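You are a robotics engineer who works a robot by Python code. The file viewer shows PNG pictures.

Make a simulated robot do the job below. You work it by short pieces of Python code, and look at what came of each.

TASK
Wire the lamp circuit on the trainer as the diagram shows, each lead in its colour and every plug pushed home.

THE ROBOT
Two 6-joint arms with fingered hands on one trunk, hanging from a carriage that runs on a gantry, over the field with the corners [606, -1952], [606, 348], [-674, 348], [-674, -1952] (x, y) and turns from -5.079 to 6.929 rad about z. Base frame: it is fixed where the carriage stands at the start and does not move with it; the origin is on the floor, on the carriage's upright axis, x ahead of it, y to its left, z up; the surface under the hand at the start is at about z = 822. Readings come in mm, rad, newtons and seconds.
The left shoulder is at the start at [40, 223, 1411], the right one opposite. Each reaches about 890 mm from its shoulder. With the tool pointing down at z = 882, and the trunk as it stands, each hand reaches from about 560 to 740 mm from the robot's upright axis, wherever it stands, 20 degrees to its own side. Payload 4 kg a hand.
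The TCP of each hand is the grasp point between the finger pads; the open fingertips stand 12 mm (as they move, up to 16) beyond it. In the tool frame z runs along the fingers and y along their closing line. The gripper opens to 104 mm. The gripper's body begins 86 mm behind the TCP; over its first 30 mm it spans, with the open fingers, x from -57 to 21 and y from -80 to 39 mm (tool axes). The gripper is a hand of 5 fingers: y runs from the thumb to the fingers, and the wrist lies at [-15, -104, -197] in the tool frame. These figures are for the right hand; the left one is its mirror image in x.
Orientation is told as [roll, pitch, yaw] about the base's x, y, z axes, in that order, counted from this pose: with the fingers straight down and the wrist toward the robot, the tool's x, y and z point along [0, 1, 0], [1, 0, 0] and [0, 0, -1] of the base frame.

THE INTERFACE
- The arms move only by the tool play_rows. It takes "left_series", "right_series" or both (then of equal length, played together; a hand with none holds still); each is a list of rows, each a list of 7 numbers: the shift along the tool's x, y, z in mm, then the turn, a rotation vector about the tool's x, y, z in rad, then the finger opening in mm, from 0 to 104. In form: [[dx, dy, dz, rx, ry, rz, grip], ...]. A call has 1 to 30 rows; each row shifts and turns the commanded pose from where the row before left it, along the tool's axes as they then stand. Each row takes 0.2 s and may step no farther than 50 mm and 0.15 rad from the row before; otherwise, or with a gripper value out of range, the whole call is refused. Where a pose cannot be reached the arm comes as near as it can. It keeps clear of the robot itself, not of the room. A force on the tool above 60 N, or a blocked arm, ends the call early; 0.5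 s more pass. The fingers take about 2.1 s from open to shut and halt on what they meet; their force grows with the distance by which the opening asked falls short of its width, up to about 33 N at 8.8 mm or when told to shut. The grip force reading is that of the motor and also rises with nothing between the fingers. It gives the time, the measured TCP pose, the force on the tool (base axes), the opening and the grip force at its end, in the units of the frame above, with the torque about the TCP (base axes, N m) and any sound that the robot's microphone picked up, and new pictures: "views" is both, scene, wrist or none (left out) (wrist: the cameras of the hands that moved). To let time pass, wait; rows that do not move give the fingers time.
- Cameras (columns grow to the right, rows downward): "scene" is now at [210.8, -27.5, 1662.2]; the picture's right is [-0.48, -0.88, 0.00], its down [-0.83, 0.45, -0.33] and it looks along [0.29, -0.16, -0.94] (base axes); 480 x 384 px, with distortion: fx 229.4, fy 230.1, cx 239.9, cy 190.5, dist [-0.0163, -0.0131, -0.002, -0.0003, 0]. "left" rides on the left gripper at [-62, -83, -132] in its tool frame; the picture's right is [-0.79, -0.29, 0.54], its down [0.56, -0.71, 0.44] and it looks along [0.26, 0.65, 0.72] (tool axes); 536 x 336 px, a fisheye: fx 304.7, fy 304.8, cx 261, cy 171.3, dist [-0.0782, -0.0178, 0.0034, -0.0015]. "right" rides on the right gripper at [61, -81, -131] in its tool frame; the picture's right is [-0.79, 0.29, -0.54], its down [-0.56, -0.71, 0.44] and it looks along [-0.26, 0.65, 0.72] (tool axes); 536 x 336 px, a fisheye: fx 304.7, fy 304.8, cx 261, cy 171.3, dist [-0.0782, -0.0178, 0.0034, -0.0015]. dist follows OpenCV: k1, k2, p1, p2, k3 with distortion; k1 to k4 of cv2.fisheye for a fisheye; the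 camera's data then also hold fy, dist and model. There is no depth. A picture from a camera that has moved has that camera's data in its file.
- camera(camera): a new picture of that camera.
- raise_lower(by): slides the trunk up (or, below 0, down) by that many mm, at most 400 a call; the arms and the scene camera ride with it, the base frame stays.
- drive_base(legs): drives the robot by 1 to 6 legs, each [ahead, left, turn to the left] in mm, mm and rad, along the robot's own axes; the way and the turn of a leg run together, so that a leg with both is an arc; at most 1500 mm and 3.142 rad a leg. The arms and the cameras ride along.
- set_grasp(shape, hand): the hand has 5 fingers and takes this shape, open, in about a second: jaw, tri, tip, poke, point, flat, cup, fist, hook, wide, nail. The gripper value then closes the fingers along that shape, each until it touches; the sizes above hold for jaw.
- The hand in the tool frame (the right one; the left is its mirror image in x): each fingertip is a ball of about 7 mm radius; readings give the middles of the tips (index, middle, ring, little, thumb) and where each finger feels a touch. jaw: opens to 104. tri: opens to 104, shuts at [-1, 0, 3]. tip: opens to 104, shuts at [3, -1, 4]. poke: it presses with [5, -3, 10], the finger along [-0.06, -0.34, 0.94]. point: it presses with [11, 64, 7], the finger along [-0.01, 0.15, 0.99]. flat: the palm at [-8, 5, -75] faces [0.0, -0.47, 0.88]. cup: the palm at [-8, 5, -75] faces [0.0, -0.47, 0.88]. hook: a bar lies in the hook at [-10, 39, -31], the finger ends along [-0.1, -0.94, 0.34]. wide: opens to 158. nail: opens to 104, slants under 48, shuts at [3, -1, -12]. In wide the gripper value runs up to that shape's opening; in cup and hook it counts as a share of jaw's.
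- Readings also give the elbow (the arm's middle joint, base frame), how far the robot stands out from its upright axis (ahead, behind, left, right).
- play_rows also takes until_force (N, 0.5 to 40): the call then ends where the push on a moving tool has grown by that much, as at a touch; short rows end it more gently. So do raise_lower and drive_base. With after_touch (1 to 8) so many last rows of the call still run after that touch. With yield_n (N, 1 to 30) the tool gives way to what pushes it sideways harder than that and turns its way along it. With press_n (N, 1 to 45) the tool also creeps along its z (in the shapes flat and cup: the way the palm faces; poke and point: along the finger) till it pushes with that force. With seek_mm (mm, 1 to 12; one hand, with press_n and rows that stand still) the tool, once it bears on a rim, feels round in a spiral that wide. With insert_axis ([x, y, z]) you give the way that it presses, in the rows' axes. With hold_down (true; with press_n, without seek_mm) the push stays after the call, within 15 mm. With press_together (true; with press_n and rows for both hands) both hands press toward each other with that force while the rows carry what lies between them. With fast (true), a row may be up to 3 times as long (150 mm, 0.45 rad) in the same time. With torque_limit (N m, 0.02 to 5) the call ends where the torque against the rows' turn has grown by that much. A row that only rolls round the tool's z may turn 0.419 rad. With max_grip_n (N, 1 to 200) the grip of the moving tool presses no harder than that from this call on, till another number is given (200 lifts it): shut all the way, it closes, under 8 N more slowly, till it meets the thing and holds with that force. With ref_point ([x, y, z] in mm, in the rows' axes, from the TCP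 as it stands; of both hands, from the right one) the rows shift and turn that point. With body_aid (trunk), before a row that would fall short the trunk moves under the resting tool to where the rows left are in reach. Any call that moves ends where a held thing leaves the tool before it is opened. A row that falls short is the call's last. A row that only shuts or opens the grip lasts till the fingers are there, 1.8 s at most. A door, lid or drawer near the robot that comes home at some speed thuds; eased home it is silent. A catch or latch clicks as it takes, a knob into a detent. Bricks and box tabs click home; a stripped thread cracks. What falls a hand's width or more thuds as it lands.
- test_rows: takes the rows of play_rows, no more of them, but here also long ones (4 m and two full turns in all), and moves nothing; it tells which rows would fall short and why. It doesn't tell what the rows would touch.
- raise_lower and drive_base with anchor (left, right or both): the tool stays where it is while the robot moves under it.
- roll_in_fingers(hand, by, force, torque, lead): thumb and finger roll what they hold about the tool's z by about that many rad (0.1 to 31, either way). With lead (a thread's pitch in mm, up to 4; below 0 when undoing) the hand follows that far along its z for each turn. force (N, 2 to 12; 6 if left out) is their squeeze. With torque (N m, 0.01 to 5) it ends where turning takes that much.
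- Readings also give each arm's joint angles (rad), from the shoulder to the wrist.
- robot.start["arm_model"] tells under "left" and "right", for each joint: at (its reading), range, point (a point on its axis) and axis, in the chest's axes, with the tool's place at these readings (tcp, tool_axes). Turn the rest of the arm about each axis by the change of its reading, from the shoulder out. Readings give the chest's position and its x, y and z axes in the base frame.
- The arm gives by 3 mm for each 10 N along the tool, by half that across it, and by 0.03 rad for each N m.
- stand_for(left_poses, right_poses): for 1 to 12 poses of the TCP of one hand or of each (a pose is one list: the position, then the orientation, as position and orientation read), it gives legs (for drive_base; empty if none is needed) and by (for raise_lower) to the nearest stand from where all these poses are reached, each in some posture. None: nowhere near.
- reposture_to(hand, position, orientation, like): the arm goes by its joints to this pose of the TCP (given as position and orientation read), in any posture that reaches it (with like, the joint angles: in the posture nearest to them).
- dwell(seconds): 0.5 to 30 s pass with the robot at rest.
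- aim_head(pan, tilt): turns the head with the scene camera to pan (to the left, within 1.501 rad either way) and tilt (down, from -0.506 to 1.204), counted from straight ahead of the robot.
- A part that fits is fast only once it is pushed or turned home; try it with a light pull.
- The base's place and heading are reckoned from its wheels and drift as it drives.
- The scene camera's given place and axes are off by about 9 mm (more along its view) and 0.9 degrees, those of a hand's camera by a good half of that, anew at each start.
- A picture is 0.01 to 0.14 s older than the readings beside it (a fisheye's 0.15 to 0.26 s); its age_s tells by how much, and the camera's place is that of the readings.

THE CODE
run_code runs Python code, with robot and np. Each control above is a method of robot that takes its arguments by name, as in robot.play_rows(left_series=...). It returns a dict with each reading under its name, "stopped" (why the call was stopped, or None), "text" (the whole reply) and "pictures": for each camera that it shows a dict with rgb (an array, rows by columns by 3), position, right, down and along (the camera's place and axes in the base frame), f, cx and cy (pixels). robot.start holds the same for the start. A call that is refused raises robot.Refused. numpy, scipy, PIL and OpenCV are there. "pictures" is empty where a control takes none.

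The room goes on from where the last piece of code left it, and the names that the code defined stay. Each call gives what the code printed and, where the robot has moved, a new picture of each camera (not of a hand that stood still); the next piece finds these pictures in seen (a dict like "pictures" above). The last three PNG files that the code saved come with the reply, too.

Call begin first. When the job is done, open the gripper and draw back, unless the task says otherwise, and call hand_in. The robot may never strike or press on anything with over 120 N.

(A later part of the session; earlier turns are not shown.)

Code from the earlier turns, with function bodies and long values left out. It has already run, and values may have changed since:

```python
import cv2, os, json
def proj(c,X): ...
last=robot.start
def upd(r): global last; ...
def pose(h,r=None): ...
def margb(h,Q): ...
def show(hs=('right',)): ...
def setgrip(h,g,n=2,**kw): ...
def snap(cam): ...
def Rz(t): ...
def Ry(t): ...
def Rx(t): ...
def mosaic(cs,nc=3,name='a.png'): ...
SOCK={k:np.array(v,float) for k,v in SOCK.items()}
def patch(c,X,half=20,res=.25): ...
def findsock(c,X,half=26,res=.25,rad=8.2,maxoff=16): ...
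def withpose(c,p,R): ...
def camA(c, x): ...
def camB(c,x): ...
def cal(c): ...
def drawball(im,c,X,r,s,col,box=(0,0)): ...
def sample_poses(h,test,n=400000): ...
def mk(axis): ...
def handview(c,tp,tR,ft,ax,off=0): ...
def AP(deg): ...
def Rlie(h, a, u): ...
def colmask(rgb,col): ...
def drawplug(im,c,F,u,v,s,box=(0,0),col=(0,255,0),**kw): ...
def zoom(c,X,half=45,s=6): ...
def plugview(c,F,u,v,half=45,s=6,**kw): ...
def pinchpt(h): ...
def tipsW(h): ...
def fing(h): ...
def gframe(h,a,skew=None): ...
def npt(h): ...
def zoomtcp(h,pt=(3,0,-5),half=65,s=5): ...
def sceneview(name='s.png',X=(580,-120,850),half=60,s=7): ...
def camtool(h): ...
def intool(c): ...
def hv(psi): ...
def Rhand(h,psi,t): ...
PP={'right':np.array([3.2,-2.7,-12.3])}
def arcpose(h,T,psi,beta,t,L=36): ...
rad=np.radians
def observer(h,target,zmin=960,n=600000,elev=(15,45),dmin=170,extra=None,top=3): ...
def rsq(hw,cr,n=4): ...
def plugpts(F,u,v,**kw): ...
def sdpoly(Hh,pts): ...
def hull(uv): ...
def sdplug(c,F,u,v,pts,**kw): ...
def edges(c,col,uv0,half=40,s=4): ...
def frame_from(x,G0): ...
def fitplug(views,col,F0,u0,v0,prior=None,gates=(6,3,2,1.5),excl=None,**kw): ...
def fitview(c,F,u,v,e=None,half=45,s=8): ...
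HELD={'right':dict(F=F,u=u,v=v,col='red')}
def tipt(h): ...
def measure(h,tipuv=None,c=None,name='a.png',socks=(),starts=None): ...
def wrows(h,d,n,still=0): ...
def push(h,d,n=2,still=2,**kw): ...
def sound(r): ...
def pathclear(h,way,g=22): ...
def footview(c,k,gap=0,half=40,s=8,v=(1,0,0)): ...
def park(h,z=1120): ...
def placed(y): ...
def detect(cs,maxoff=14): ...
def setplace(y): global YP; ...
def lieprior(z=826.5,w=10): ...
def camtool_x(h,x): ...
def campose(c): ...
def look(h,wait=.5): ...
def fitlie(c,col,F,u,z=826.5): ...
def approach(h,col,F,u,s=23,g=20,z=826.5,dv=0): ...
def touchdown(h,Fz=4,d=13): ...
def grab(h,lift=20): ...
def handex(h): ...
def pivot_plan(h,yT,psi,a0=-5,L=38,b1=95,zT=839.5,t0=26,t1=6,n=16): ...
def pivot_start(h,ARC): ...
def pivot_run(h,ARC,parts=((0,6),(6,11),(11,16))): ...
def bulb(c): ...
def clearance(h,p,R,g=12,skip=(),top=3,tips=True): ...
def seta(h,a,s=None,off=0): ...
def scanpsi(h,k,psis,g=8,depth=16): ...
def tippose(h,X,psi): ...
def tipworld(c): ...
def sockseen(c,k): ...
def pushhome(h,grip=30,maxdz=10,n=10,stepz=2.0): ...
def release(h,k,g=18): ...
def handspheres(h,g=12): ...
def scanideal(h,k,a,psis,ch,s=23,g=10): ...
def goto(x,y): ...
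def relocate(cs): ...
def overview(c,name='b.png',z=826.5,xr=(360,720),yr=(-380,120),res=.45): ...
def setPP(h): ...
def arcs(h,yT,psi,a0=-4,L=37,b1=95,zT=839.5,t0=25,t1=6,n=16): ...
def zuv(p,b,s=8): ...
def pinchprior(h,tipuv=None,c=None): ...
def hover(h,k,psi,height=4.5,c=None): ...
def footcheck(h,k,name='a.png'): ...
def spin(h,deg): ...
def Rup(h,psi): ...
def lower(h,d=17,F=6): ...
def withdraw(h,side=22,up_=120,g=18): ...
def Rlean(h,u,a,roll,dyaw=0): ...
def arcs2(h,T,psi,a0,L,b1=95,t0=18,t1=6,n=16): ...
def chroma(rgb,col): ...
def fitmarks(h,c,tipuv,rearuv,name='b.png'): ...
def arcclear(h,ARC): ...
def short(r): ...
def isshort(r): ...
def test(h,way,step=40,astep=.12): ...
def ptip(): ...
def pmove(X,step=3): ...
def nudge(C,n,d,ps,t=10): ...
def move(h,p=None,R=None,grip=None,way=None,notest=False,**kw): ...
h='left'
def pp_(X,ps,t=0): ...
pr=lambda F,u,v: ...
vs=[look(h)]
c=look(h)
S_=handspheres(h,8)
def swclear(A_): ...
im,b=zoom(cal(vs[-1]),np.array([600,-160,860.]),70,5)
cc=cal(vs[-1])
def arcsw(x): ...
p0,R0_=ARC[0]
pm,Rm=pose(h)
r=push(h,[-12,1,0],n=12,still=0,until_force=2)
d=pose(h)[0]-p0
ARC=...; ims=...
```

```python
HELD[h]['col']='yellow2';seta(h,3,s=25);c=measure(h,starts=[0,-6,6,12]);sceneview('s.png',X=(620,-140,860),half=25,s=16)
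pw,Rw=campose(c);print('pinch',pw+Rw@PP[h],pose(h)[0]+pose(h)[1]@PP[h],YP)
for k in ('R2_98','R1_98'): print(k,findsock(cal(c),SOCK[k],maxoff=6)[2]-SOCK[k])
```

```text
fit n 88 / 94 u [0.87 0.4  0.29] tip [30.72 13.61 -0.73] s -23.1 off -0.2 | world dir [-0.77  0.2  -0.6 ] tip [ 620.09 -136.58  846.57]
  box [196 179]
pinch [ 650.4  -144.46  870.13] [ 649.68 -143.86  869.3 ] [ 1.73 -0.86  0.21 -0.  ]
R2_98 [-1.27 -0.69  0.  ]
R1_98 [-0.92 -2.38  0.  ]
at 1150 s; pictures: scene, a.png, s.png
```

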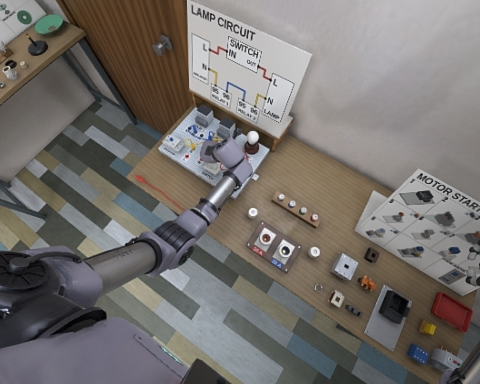

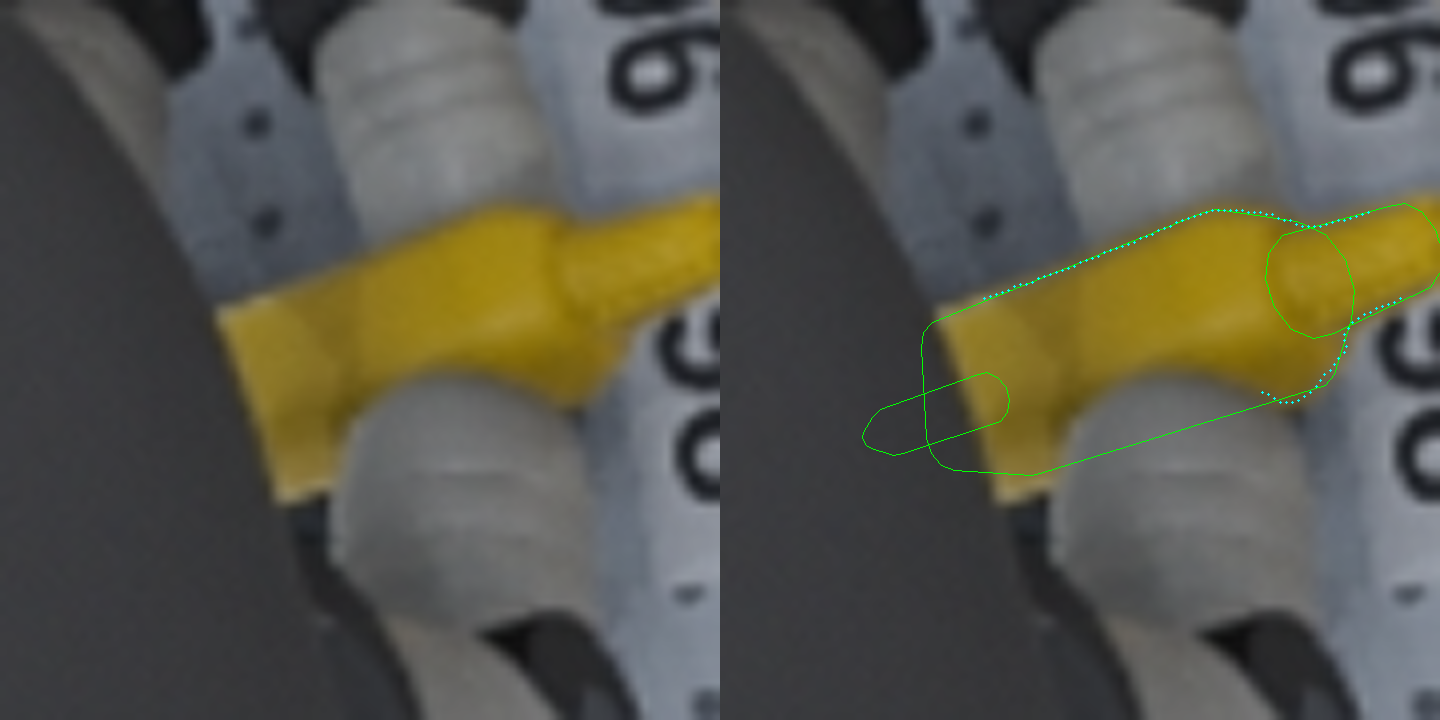

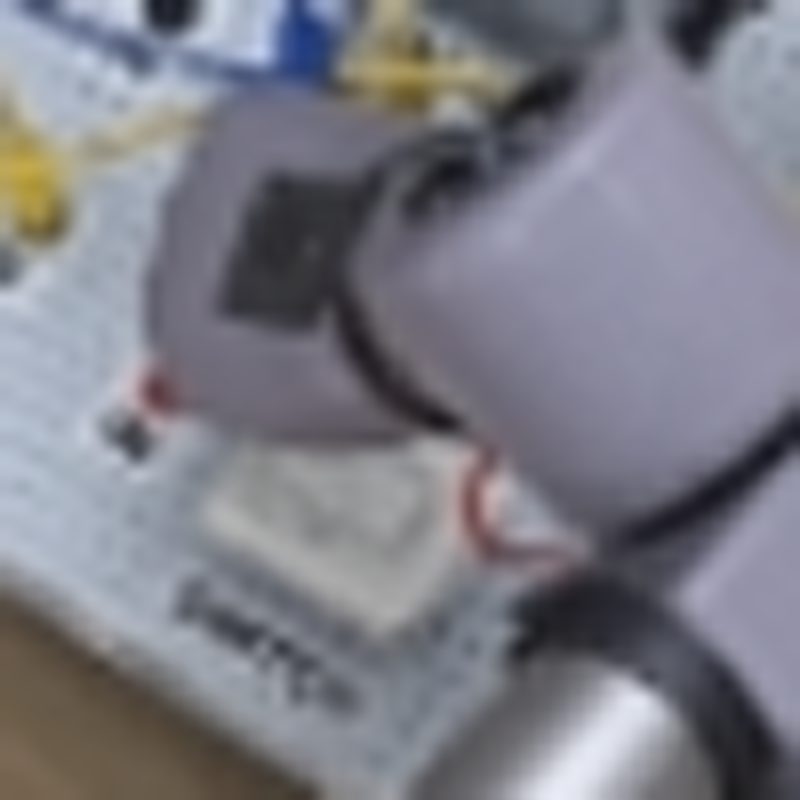

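```python
push(h,[2,-5,1],n=3,still=1);show([h])
r=push(h,[-9,0,0],n=12,still=0,until_force=2);show([h]);fing(h);pm,Rm=pose(h);print('pinch',pm+Rm@PP[h],r['stopped'])
upd(robot.dwell(seconds=.6));print(last[h+'_contact_force'],last.get(h+'_mean force'))
ims=[zoomtcp(h,pt=(-3,0,-3),half=55,s=4)];mosaic(ims,1,'a.png')
```

```text
left [ 652.8 -147.2  858.6] [-0.337, 0.097, 1.755] F [0.1, 0.2, 0.8] w 6.9 gf 9.4 q [ 0.34 -0.04  1.06 -0.67 -1.28  2.05] m 0.36
STOPPED: stopped in row 8 (left hand): the force on the tool changed by as much as was asked; the commanded pose now lies on the row's line, as far along as the tool got
left [ 650.6 -148.2  858.4] [-0.337, 0.097, 1.755] F [2.2, 1.6, 0.7] w 6.9 gf 8.8 q [ 0.33 -0.04  1.08 -0.67 -1.29  2.05] m 0.36
  tips [ -6.8   8.3 -11.3] [  0.2 -11.9 -13.3] touch [[-5.6, 3.8, -12.2], None, None, None, [-1.5, -7.7, -13.7]]
pinch [ 649.88 -148.96  871.2 ] stopped in row 8 (left hand): the force on the tool changed by as much as was asked; the commanded pose now lies on the row's line, as far along as the tool got
[2.0, 0.3, 0.5] [2.02, 0.12, 0.98]
at 1154 s; pictures: scene, left, a.png
```

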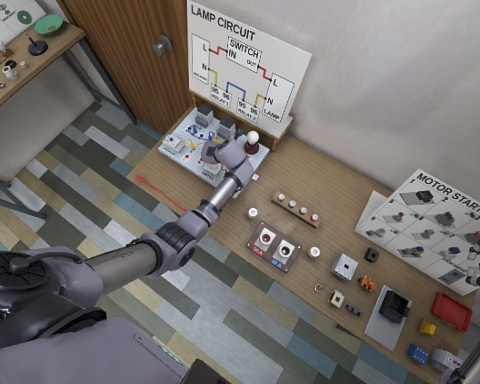

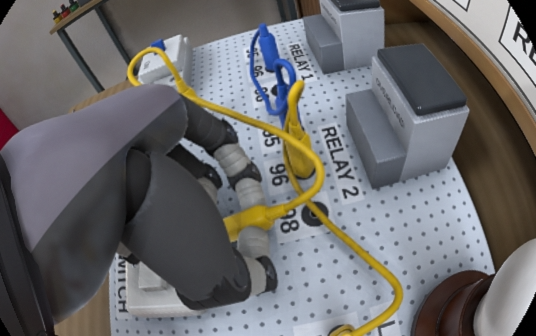

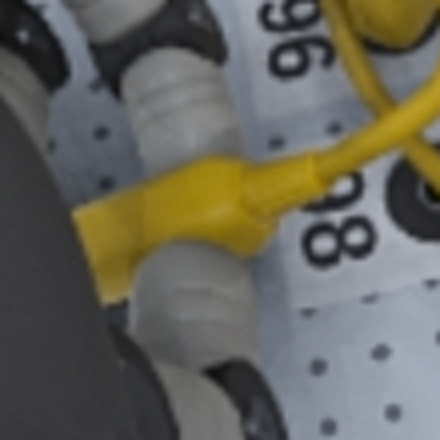

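```python
P_=pm+Rm@PP[h];L=39;b0=rad(26);hd=hv(rad(175));T=P_+L*(hd*np.cos(b0)+[0,0,-np.sin(b0)]);print(T)
ARC=arcs2(h,T+[-.3,0,.8],rad(85),6,L,b1=87,t0=20,t1=4);print(swclear(ARC))
ims=pivot_run(h,ARC,parts=((1,4),(4,8),(8,12)));mosaic(ims,4,'a.png')
```

```text
[ 614.97 -145.9   854.11]
{'rk1': (6.1, 42), 'rk2': (5.1, 42), 'rk3': (11.4, 42), 'sw': (6.8, 33), 'bd': (13.5, 0)}
left [ 643.4 -148.1  866.7] [-0.283, 0.085, 1.759] F [0.8, 0.6, -0.1] w 6.4 gf 8.9 q [ 0.34 -0.04  1.1  -0.66 -1.35  1.99] m 0.36
  tips [ -6.8   8.3 -11.3] [  1.5 -13.3 -13.4] touch [[-3.3, 4.4, -11.4], None, None, None, [-0.8, -7.8, -13.0]]
left [ 635.5 -146.1  874.1] [-0.213, 0.063, 1.772] F [0.3, 0.0, -0.2] w 6.3 gf 5.0 q [ 0.36 -0.04  1.1  -0.66 -1.44  1.94] m 0.36
  tips [ -8.2   8.1 -11.1] [ -0.8 -13.4 -13. ] touch [[-5.4, 4.1, -11.0], None, None, None, [-2.7, -8.4, -13.5]]
left [ 627.1 -147.2  878.6] [-0.133, 0.037, 1.768] F [0.0, -0.5, -0.1] w 6.2 gf 9.1 q [ 0.38 -0.05  1.09 -0.67 -1.51  1.89] m 0.35
  tips [ -7.    7.7 -11.7] [ -1.7 -13.8 -13. ] touch [[-3.7, 4.2, -9.8], None, None, None, [-2.4, -8.3, -12.4]]
at 1159 s; pictures: scene, left, a.png
```

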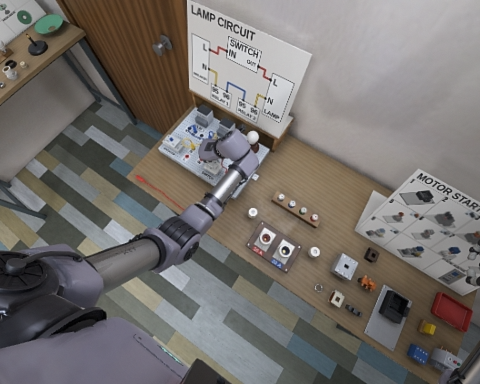

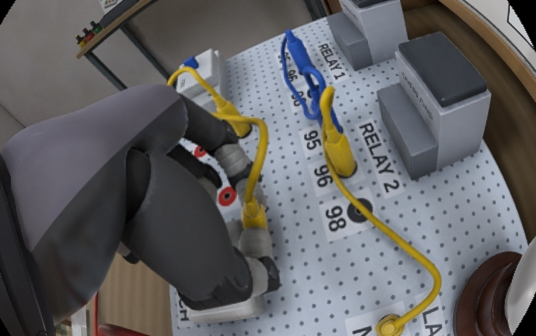

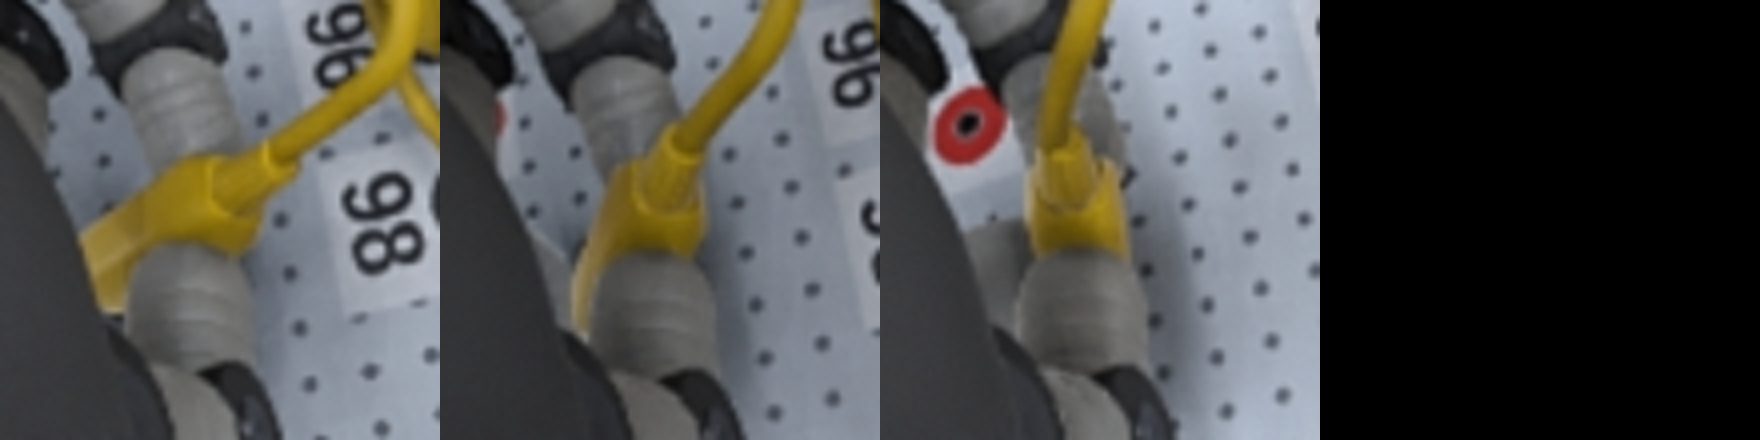

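```python
ims=pivot_run(h,ARC,parts=((12,14),(14,16)));mosaic(ims,2,'b.png')
seta(h,82,s=25);c=measure(h,starts=[0,-8,8,-16])
```

```text
left [ 618.9 -144.3  880.5] [-0.103, 0.033, 1.777] F [1.4, -0.3, 0.7] w 6.0 gf 8.8 q [ 0.38 -0.04  1.1  -0.66 -1.55  1.87] m 0.36
  tips [ -7.    7.7 -11.7] [  0.  -13.3 -12.9] touch [[-4.4, 2.9, -10.6], None, None, None, [-2.1, -8.5, -11.8]]
left [ 614.4 -145.7  880.7] [-0.068, 0.022, 1.771] F [1.3, -0.3, 2.1] w 6.2 gf 9.0 q [ 0.38 -0.04  1.1  -0.66 -1.58  1.84] m 0.36
  tips [ -7.    7.7 -11.7] [  0.  -13.6 -13.1] touch [[-3.9, 3.4, -8.7], None, None, None, [-2.3, -8.2, -10.6]]
fit n 102 / 105 u [0.13 0.01 0.99] tip [ 2.77 -2.44 26.63] s -23.5 off 1.0 | world dir [-0.07 -0.03 -1.  ] tip [ 614.81 -149.69  854.01]
  box [218 184]
at 1163 s; pictures: scene, left, b.png, a.png
```

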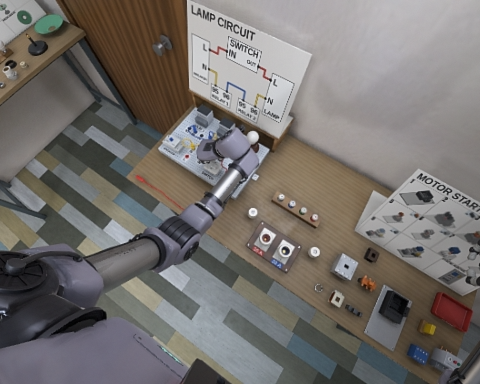

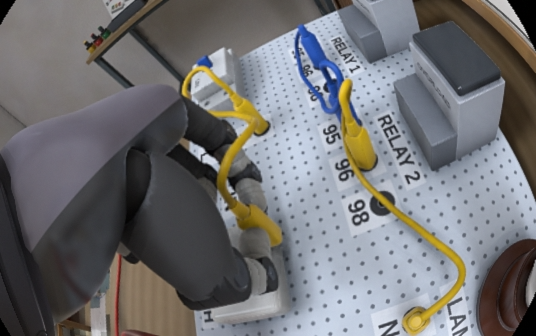

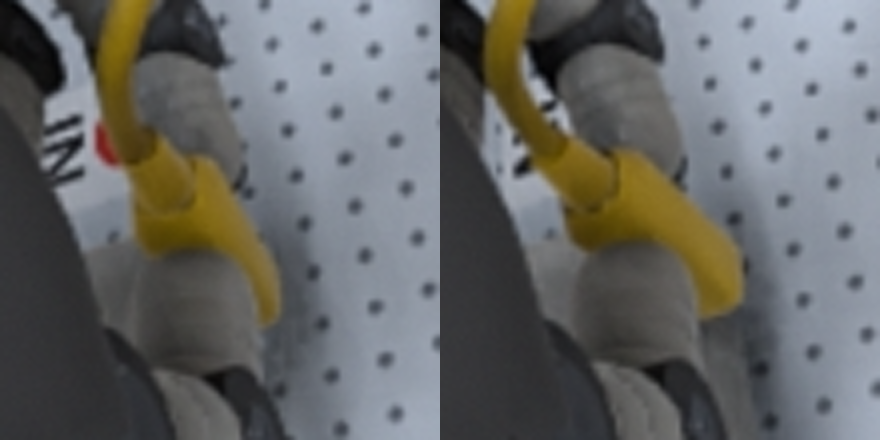

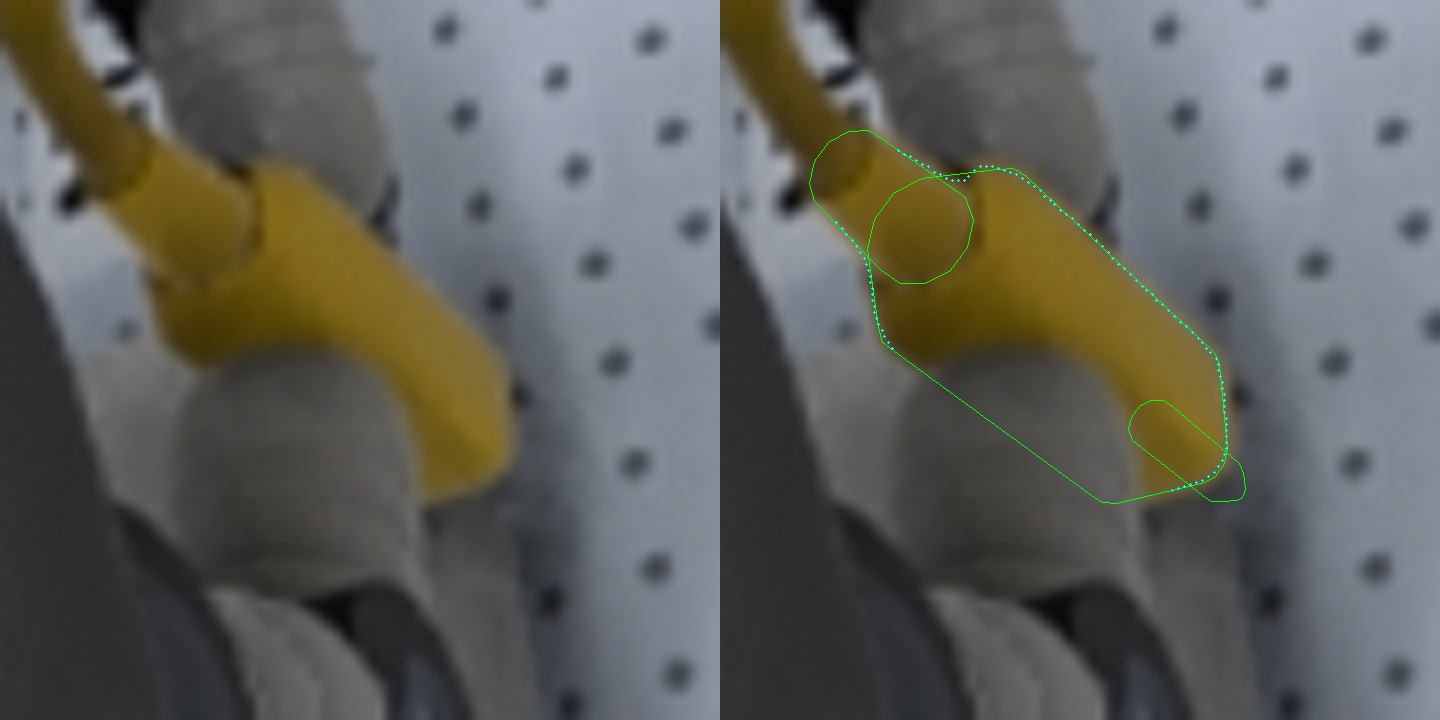

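```python
setgrip(h,0,3,max_grip_n=14);push(h,[4,0,3]);r=push(h,[2,0,40],n=5);print(isshort(r));show([h]);fing(h)
ims=[]
for way in ([tippose(h,[590,-130,935],75),tippose(h,[555,-80,950],55)],[tippose(h,[555,-20,960],35)],[tippose(h,[605,25,960],25)],[tippose(h,[665,35,930],20)]):
    print(pathclear(h,way,8));r=move(h,way=way,step=8,astep=.06,until_force=3);show([h]);ims.append(look(h)['rgb'])
    if r['stopped']: break
fing(h);mosaic(ims,2,'a.png')
```

```text
[]
left [ 620.  -146.3  923.3] [-0.068, 0.021, 1.77] F [-0.1, 0.5, 0.1] w 6.1 gf 13.4 q [ 0.4  -0.05  1.21 -0.67 -1.68  1.76] m 0.33
  tips [ -7.    7.7 -11.7] [ -0.2 -12.8 -12.5] touch [[-4.3, 4.3, -11.3], None, None, None, [-1.2, -7.8, -11.8]]
((60.7, 'rocker', 12), (0.33002270231598785, np.float64(0.0008436423045344836), np.float64(0.05917336938309892)))
left [557.9 -77.  977.7] [-0.132, 0.008, 1.288] F [-0.6, 0.4, -1.0] w 6.1 gf 14.1 q [ 0.07  0.21  1.82 -0.38 -1.58  1.28] m 0.42
((96.9, 'lever', 0), (0.4452676120663326, np.float64(0.0005051284136530703), np.float64(0.06413865705233113)))
left [554.8 -17.9 986.8] [-0.133, 0.013, 0.934] F [-0.4, -0.7, -1.1] w 6.1 gf 14.1 q [-0.07  0.56  1.89  0.06 -1.37  1.15] m 0.63
((91.9, 'lever', 0), (0.6559418770125411, np.float64(0.00044504740789927275), np.float64(0.04309188235284467)))
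left [604.9  27.  986.4] [-0.137, 0.009, 0.759] F [-0.6, -0.2, -0.4] w 6.2 gf 14.3 q [ 0.08  0.64  1.66  0.25 -1.2   0.9 ] m 0.81
((74.3, 'r1b', 1), (0.821078895975569, np.float64(0.00037093836721456883), np.float64(0.05550681684343339)))
left [667.6  37.3 957.8] [-0.138, 0.003, 0.665] F [-0.3, -0.7, -0.5] w 5.7 gf 13.8 q [ 0.32  0.52  1.31  0.25 -1.05  0.64] m 0.92
  tips [ -7.    7.7 -11.7] [  2.2 -11.9 -13. ] touch [[-4.4, 3.5, -10.9], None, None, None, [-0.6, -8.1, -11.3]]
at 1183 s; pictures: scene, left, a.png
```

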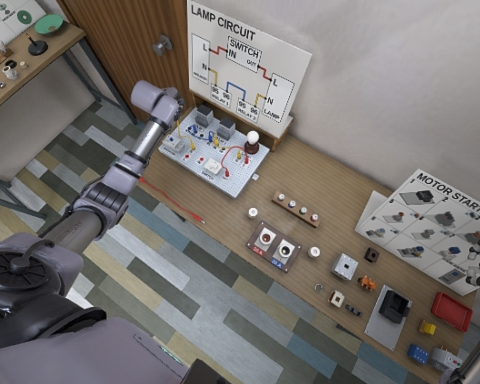

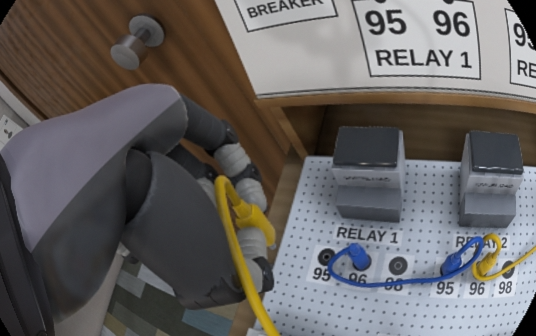

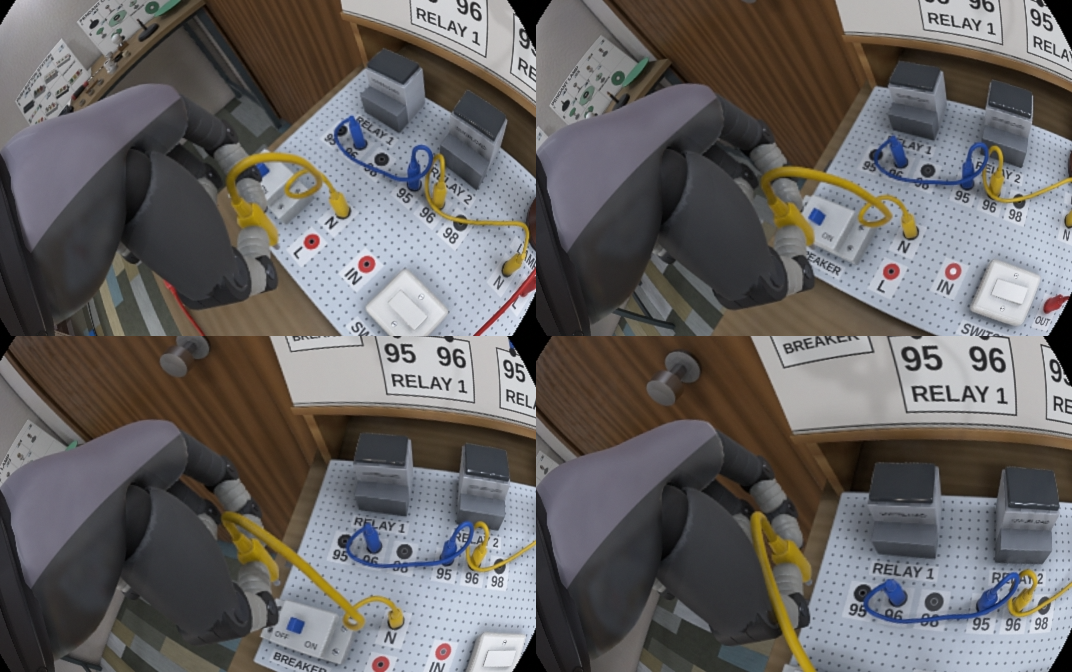

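```python
scanpsi(h,'R1_95',[10,18,26,34])
way=[tippose(h,SOCK['R1_95']+[0,3,50],20),tippose(h,SOCK['R1_95']+[0,0,28],20)];print(pathclear(h,way,8))
r=move(h,way=way,step=5,astep=.05,until_force=3);show([h]);fing(h)
c=measure(h,starts=[0,-6,6],socks=['R1_95']);sceneview('s.png',X=(620,0,880),half=35,s=12)
```

```text
10 m 0.80 e 0 [(13.1, 'plug_R1_96', 14), (13.4, 'r1a', 3), (22.8, 'r1b', 6)]
18 m 0.78 e 0 [(9.7, 'plug_R1_96', 14), (17.0, 'r1a', 2), (27.8, 'r1b', 5)]
26 m 0.75 e 0 [(6.3, 'plug_R1_96', 14), (20.2, 'r1a', 1), (32.1, 'r1b', 3)]
34 m 0.73 e 0 [(2.5, 'plug_R1_96', 15), (22.8, 'r1a', 1), (27.9, 'brk2', 42)]
((24.7, 'plug_R1_96', 13), (0.8067550576815019, np.float64(0.00041008844087664256), np.float64(0.049083088214945336)))
left [685.1  32.5 907.2] [-0.135, 0.009, 0.795] F [0.4, -0.2, 0.6] w 5.7 gf 13.6 q [ 0.41  0.41  1.06  0.06 -0.93  0.76] m 0.81
  tips [ -7.    7.7 -11.7] [  2.2 -11.9 -13. ] touch [[-3.4, 4.0, -11.0], None, None, None, [-1.0, -8.0, -10.8]]
fit n 78 / 80 u [0.27 0.04 0.96] tip [ 8.89 -0.18 24.91] s -23.0 off 0.9 | world dir [-0.08  0.12 -0.99] tip [679.89  35.01 880.65]
   R1_95 False [-0.89  0.23  0.  ] 0.85
  box [213 184]
at 1186 s; pictures: scene, left, a.png, s.png
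```

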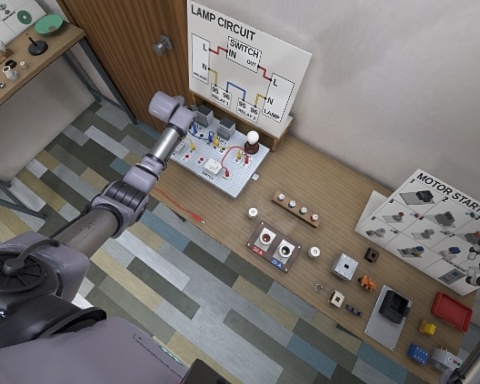

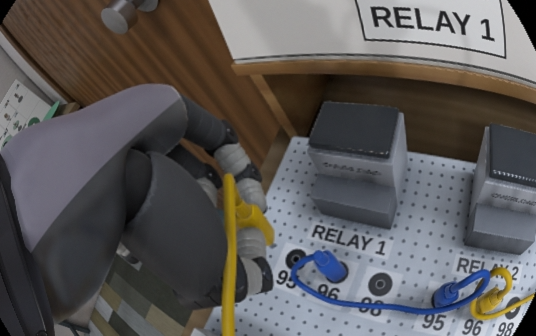

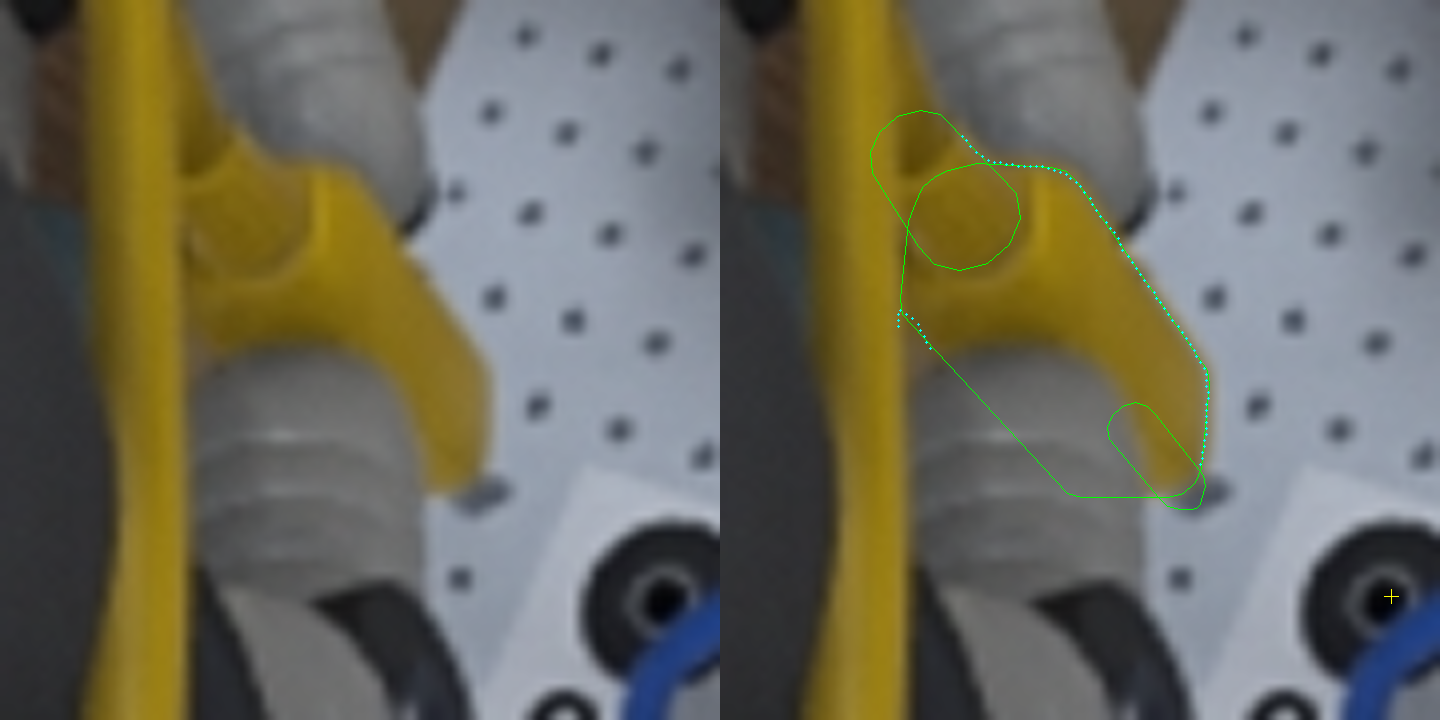

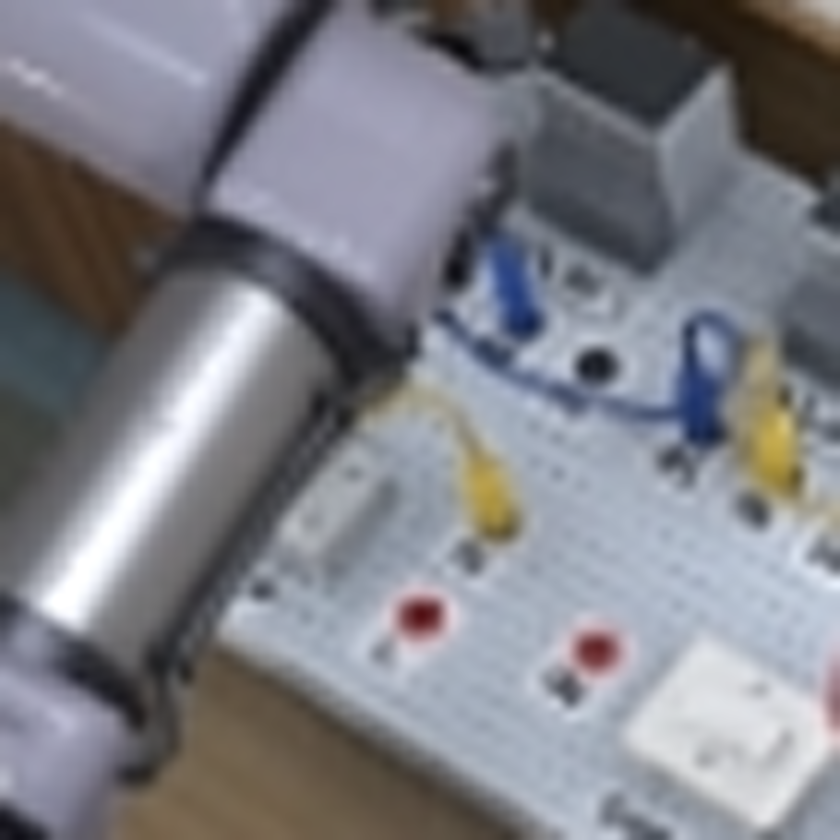

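```python
setgrip(h,0,3,max_grip_n=18);c=measure(h,starts=[0,-5,5]);scanpsi(h,'R1_95',[0,6,12,18,24])
```

```text
fit n 86 / 97 u [0.27 0.05 0.96] tip [ 9.   -0.11 25.04] s -23.3 off 0.8 | world dir [-0.07  0.13 -0.99] tip [679.85  35.24 880.62]
  box [213 184]
0 m 0.74 e 0 [(8.4, 'r1a', 3), (15.5, 'plug_R1_96', 13), (18.0, 'r1b', 6)]
6 m 0.79 e 0 [(11.3, 'r1a', 3), (13.7, 'plug_R1_96', 13), (21.9, 'r1b', 5)]
12 m 0.82 e 0 [(11.8, 'plug_R1_96', 13), (14.2, 'r1a', 2), (25.3, 'r1b', 5)]
18 m 0.82 e 0 [(9.4, 'plug_R1_96', 14), (16.6, 'r1a', 2), (28.2, 'r1b', 3)]
24 m 0.80 e 0 [(6.8, 'plug_R1_96', 14), (18.9, 'r1a', 1), (27.9, 'brk2', 47)]
at 1187 s; pictures: scene, a.png
```

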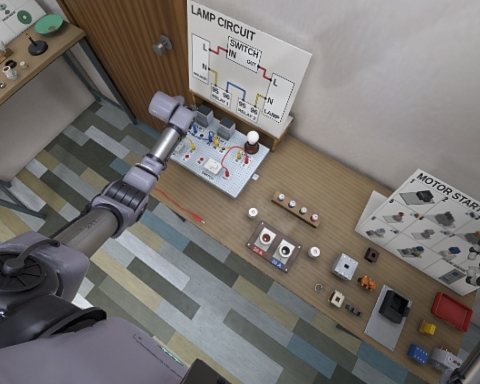

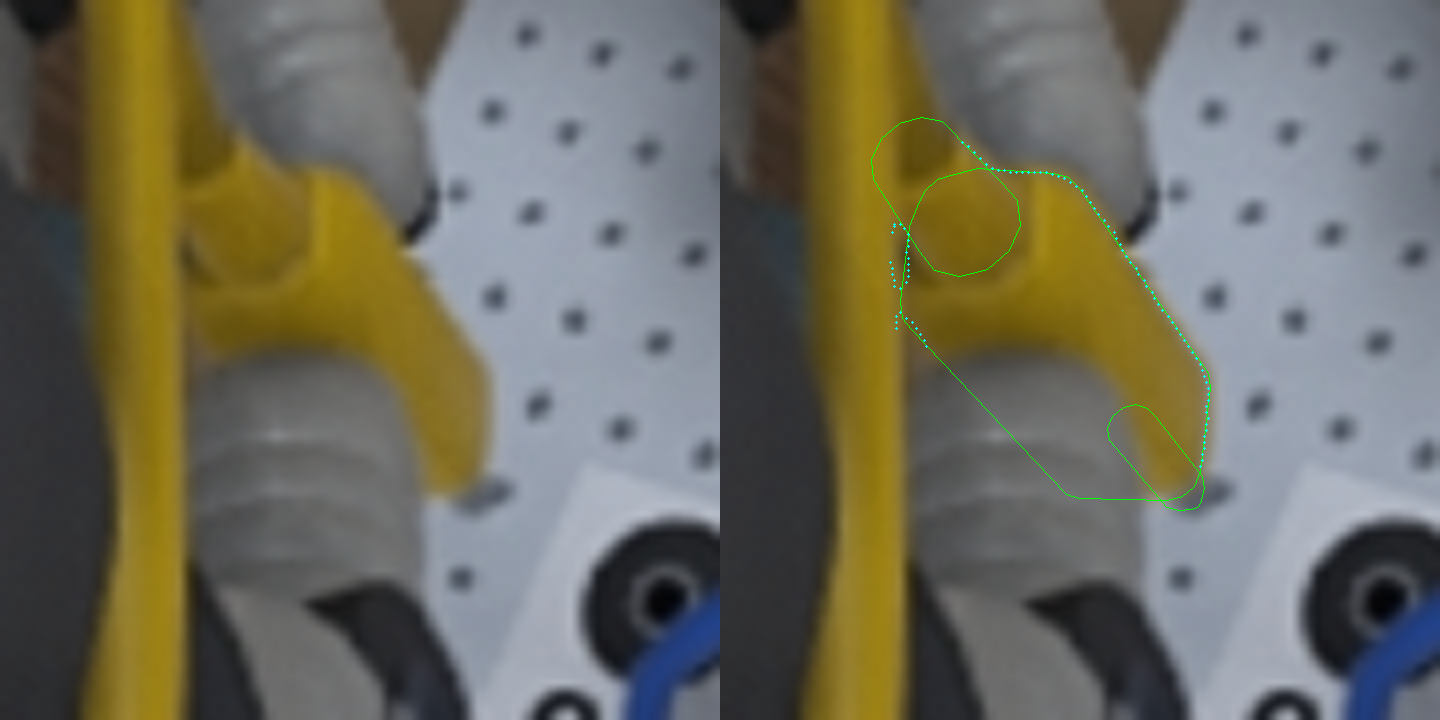

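```python
r=hover(h,'R1_95',11,14,c);show([h]);c=measure(h,starts=[0],socks=['R1_95'],name='b.png')
c2,b=footcheck(h,'R1_95')
```

```text
socket offset [-0.94  0.64  0.  ] 1
left [680.7  30.4 891.3] [-0.276, 0.051, 0.629] F [-0.9, 0.4, -0.4] w 4.6 gf 18.1 q [ 0.41  0.48  1.01  0.43 -0.83  0.48] m 0.88
fit n 86 / 88 u [0.28 0.07 0.96] tip [ 9.71  0.77 25.77] s -24.2 off 0.7 | world dir [ 0.01  0.02 -1.  ] tip [680.5   32.17 863.5 ]
   R1_95 False [-1.49  0.29  0.  ] 0.73
  box [213 185]
tip by camera [680.47  32.05 863.39] by arm [679.17  32.15 864.15] socket [681.99  29.43 850.59] seen [680.48  29.67 850.59] 0.72 dir [ 0.01  0.02 -1.  ] box [213 185]
at 1190 s; pictures: scene, left, b.png, a.png
```

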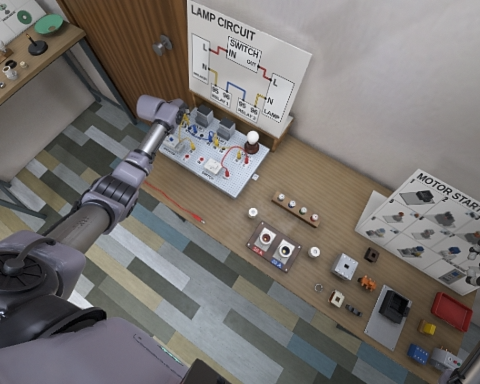

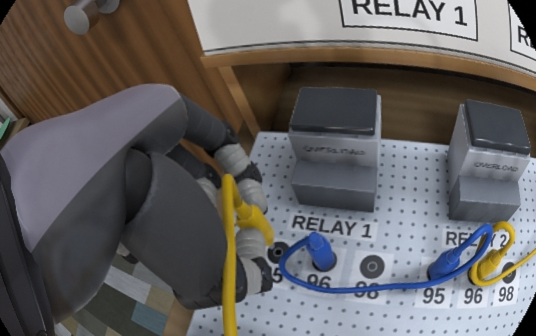

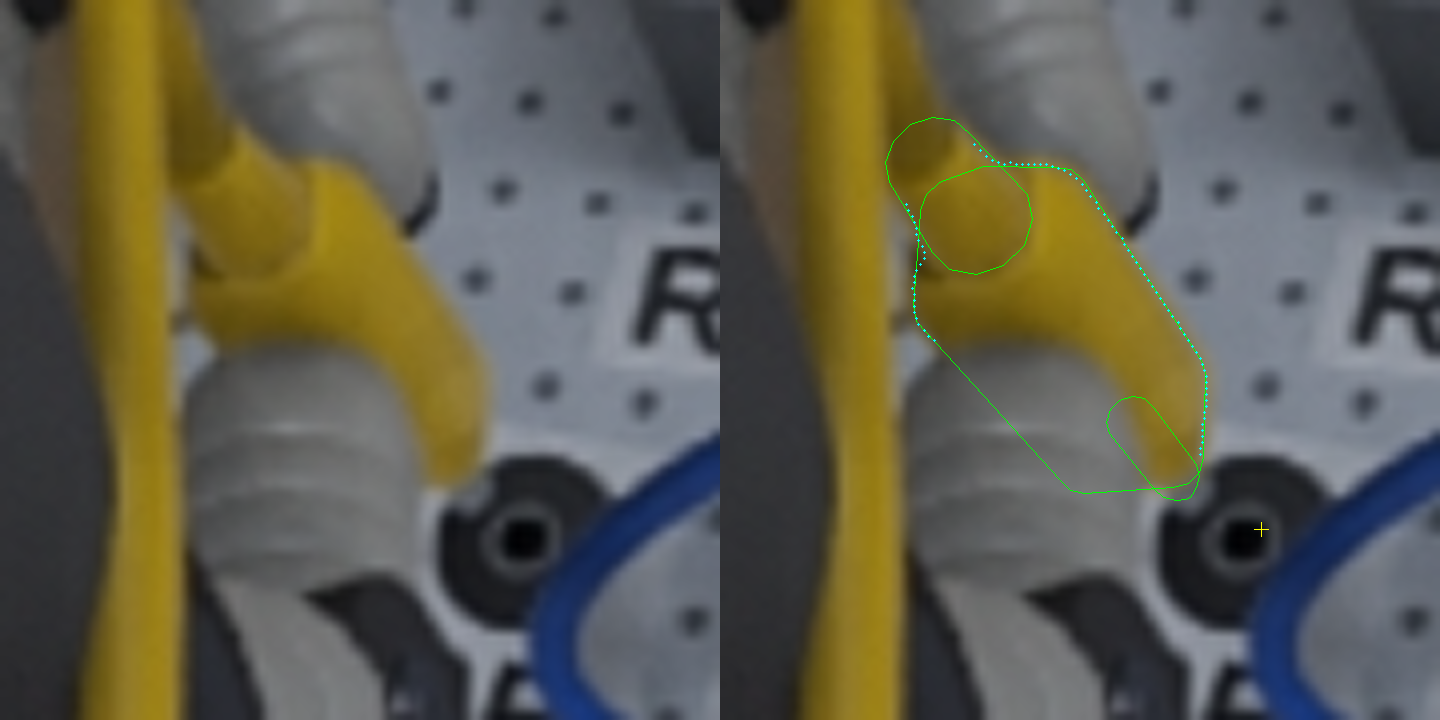

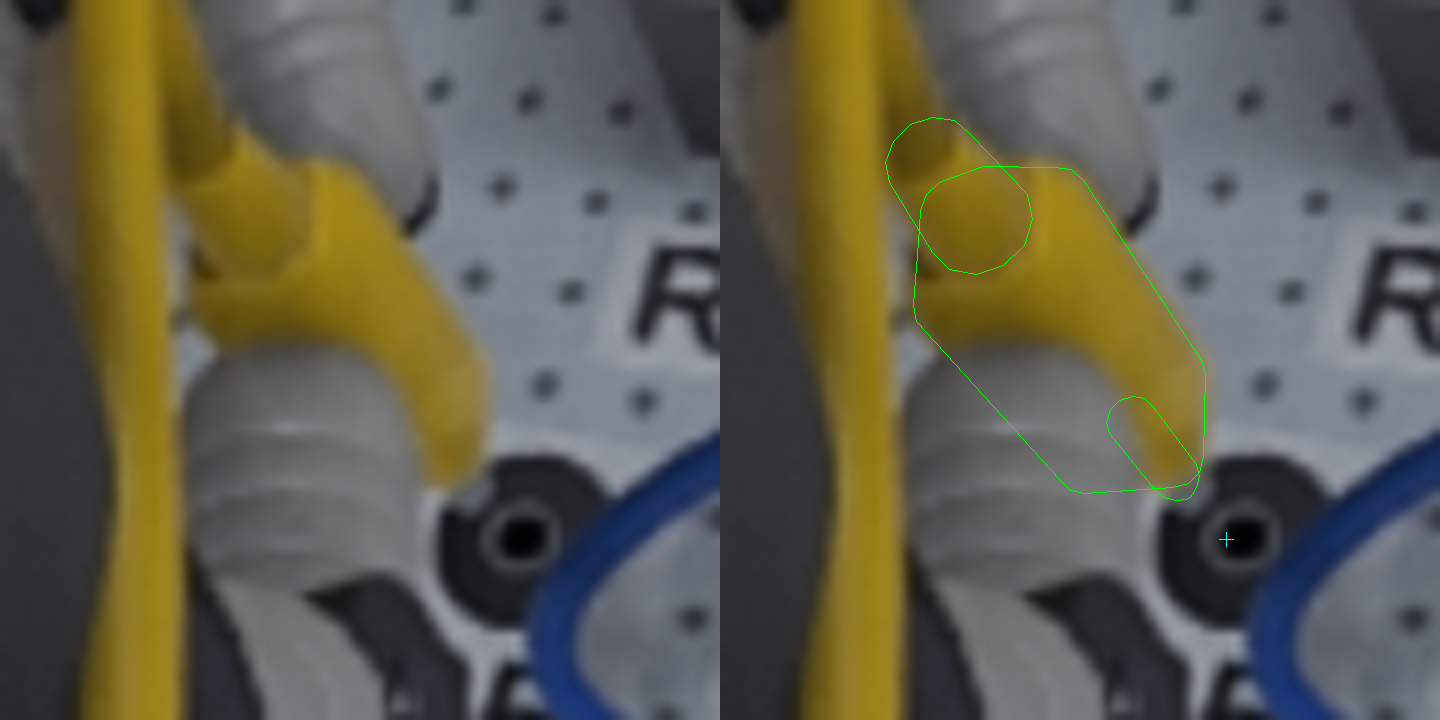

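```python
fitmarks(h,c2,zuv((471,493),b),None,name='c.png');tw=tipworld(c2);ok,uv,Xn,sc,err,rr=findsock(cal(c2),SOCK['R1_95'],maxoff=5);d=Xn-tw;print(d)
r=push(h,[d[0],d[1],d[2]+4.5],n=4,still=1,until_force=3);c2,b=footcheck(h,'R1_95')
```

```text
u [0.27 0.04 0.96] tip [ 9.42 -0.13 25.94] s -24.3 off 0.9 0.0
[  0.55  -1.58 -12.76]
tip by camera [680.62  27.83 854.64] by arm [681.43  28.15 854.82] socket [681.99  29.43 850.59] seen [680.3   26.77 850.59] 0.5 dir [-0.01 -0.   -1.  ] box [213 185]
at 1192 s; pictures: scene, left, c.png, a.png
```

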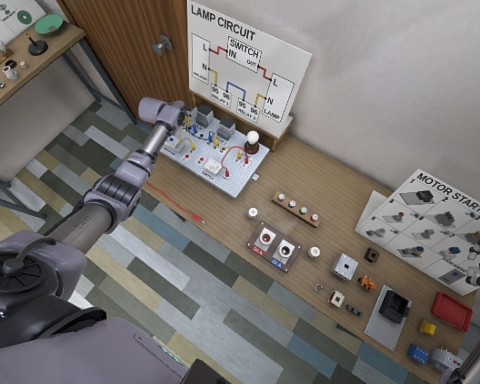

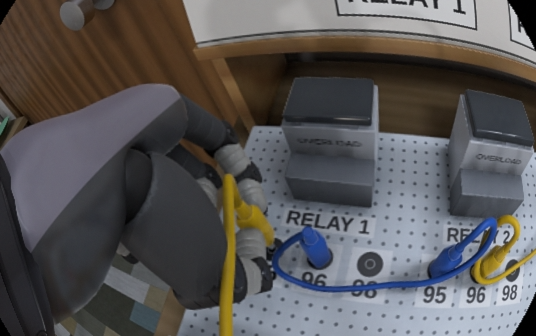

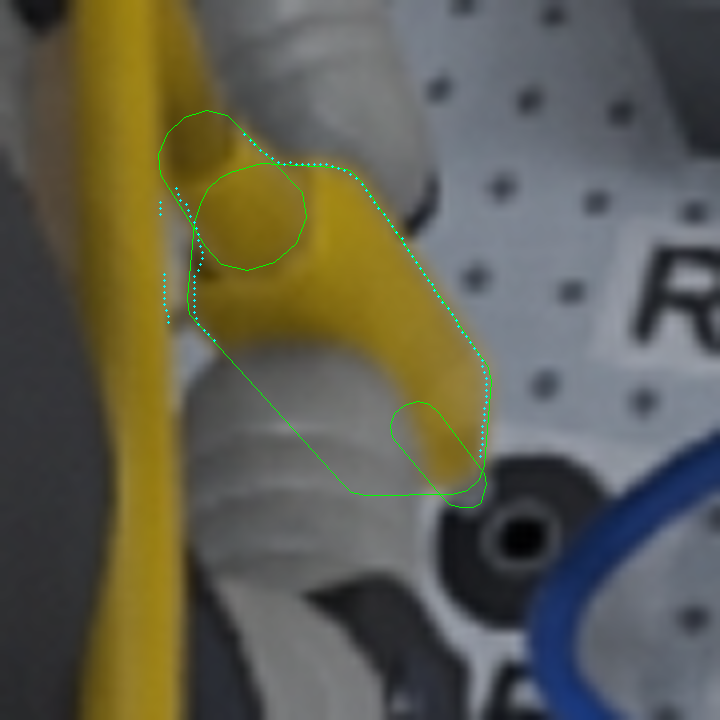

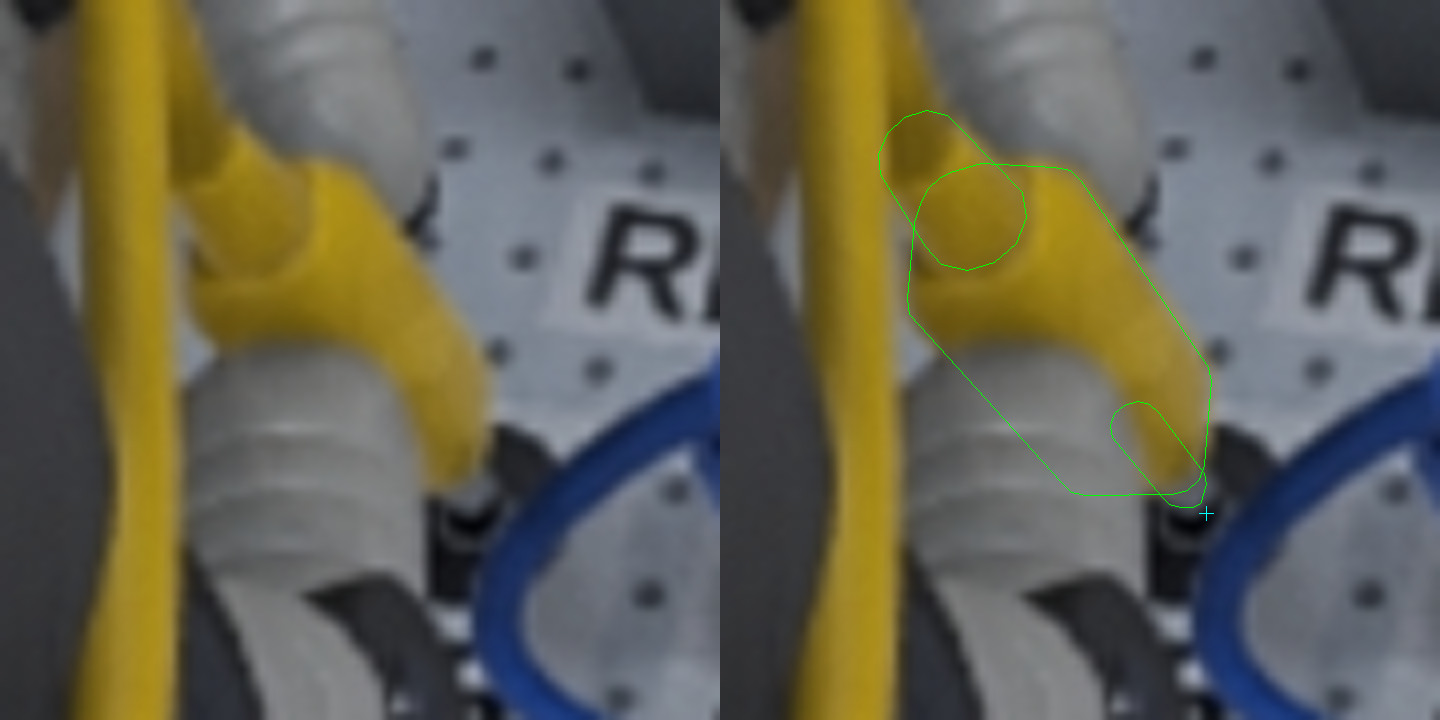

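```python
push(h,[-.3,1.6,0],n=1,still=1);c2,b=footcheck(h,'R1_95')
w=lower(h,17);mosaic([zoomtcp(h,pt=(0,0,5),half=45,s=6)],1,'b.png')
```

```text
tip by camera [679.5   29.97 855.95] by arm [680.53  31.35 855.72] socket [681.99  29.43 850.59] seen [680.84  28.78 850.59] 0.68 dir [-0.01 -0.   -1.  ] box [213 185]
left [682.7  30.4 866.4] [-0.276, 0.048, 0.626] F [0.4, 0.0, 3.4] w 4.9 gf 18.4 q [ 0.44  0.45  0.89  0.44 -0.74  0.43] m 0.86
  tips [ -7.    7.8 -12.3] [  2.2 -11.9 -13. ] touch [[-4.4, 3.4, -9.6], None, None, None, [0.3, -7.5, -9.4]]
went 16.8
at 1196 s; pictures: scene, left, a.png, b.png
```

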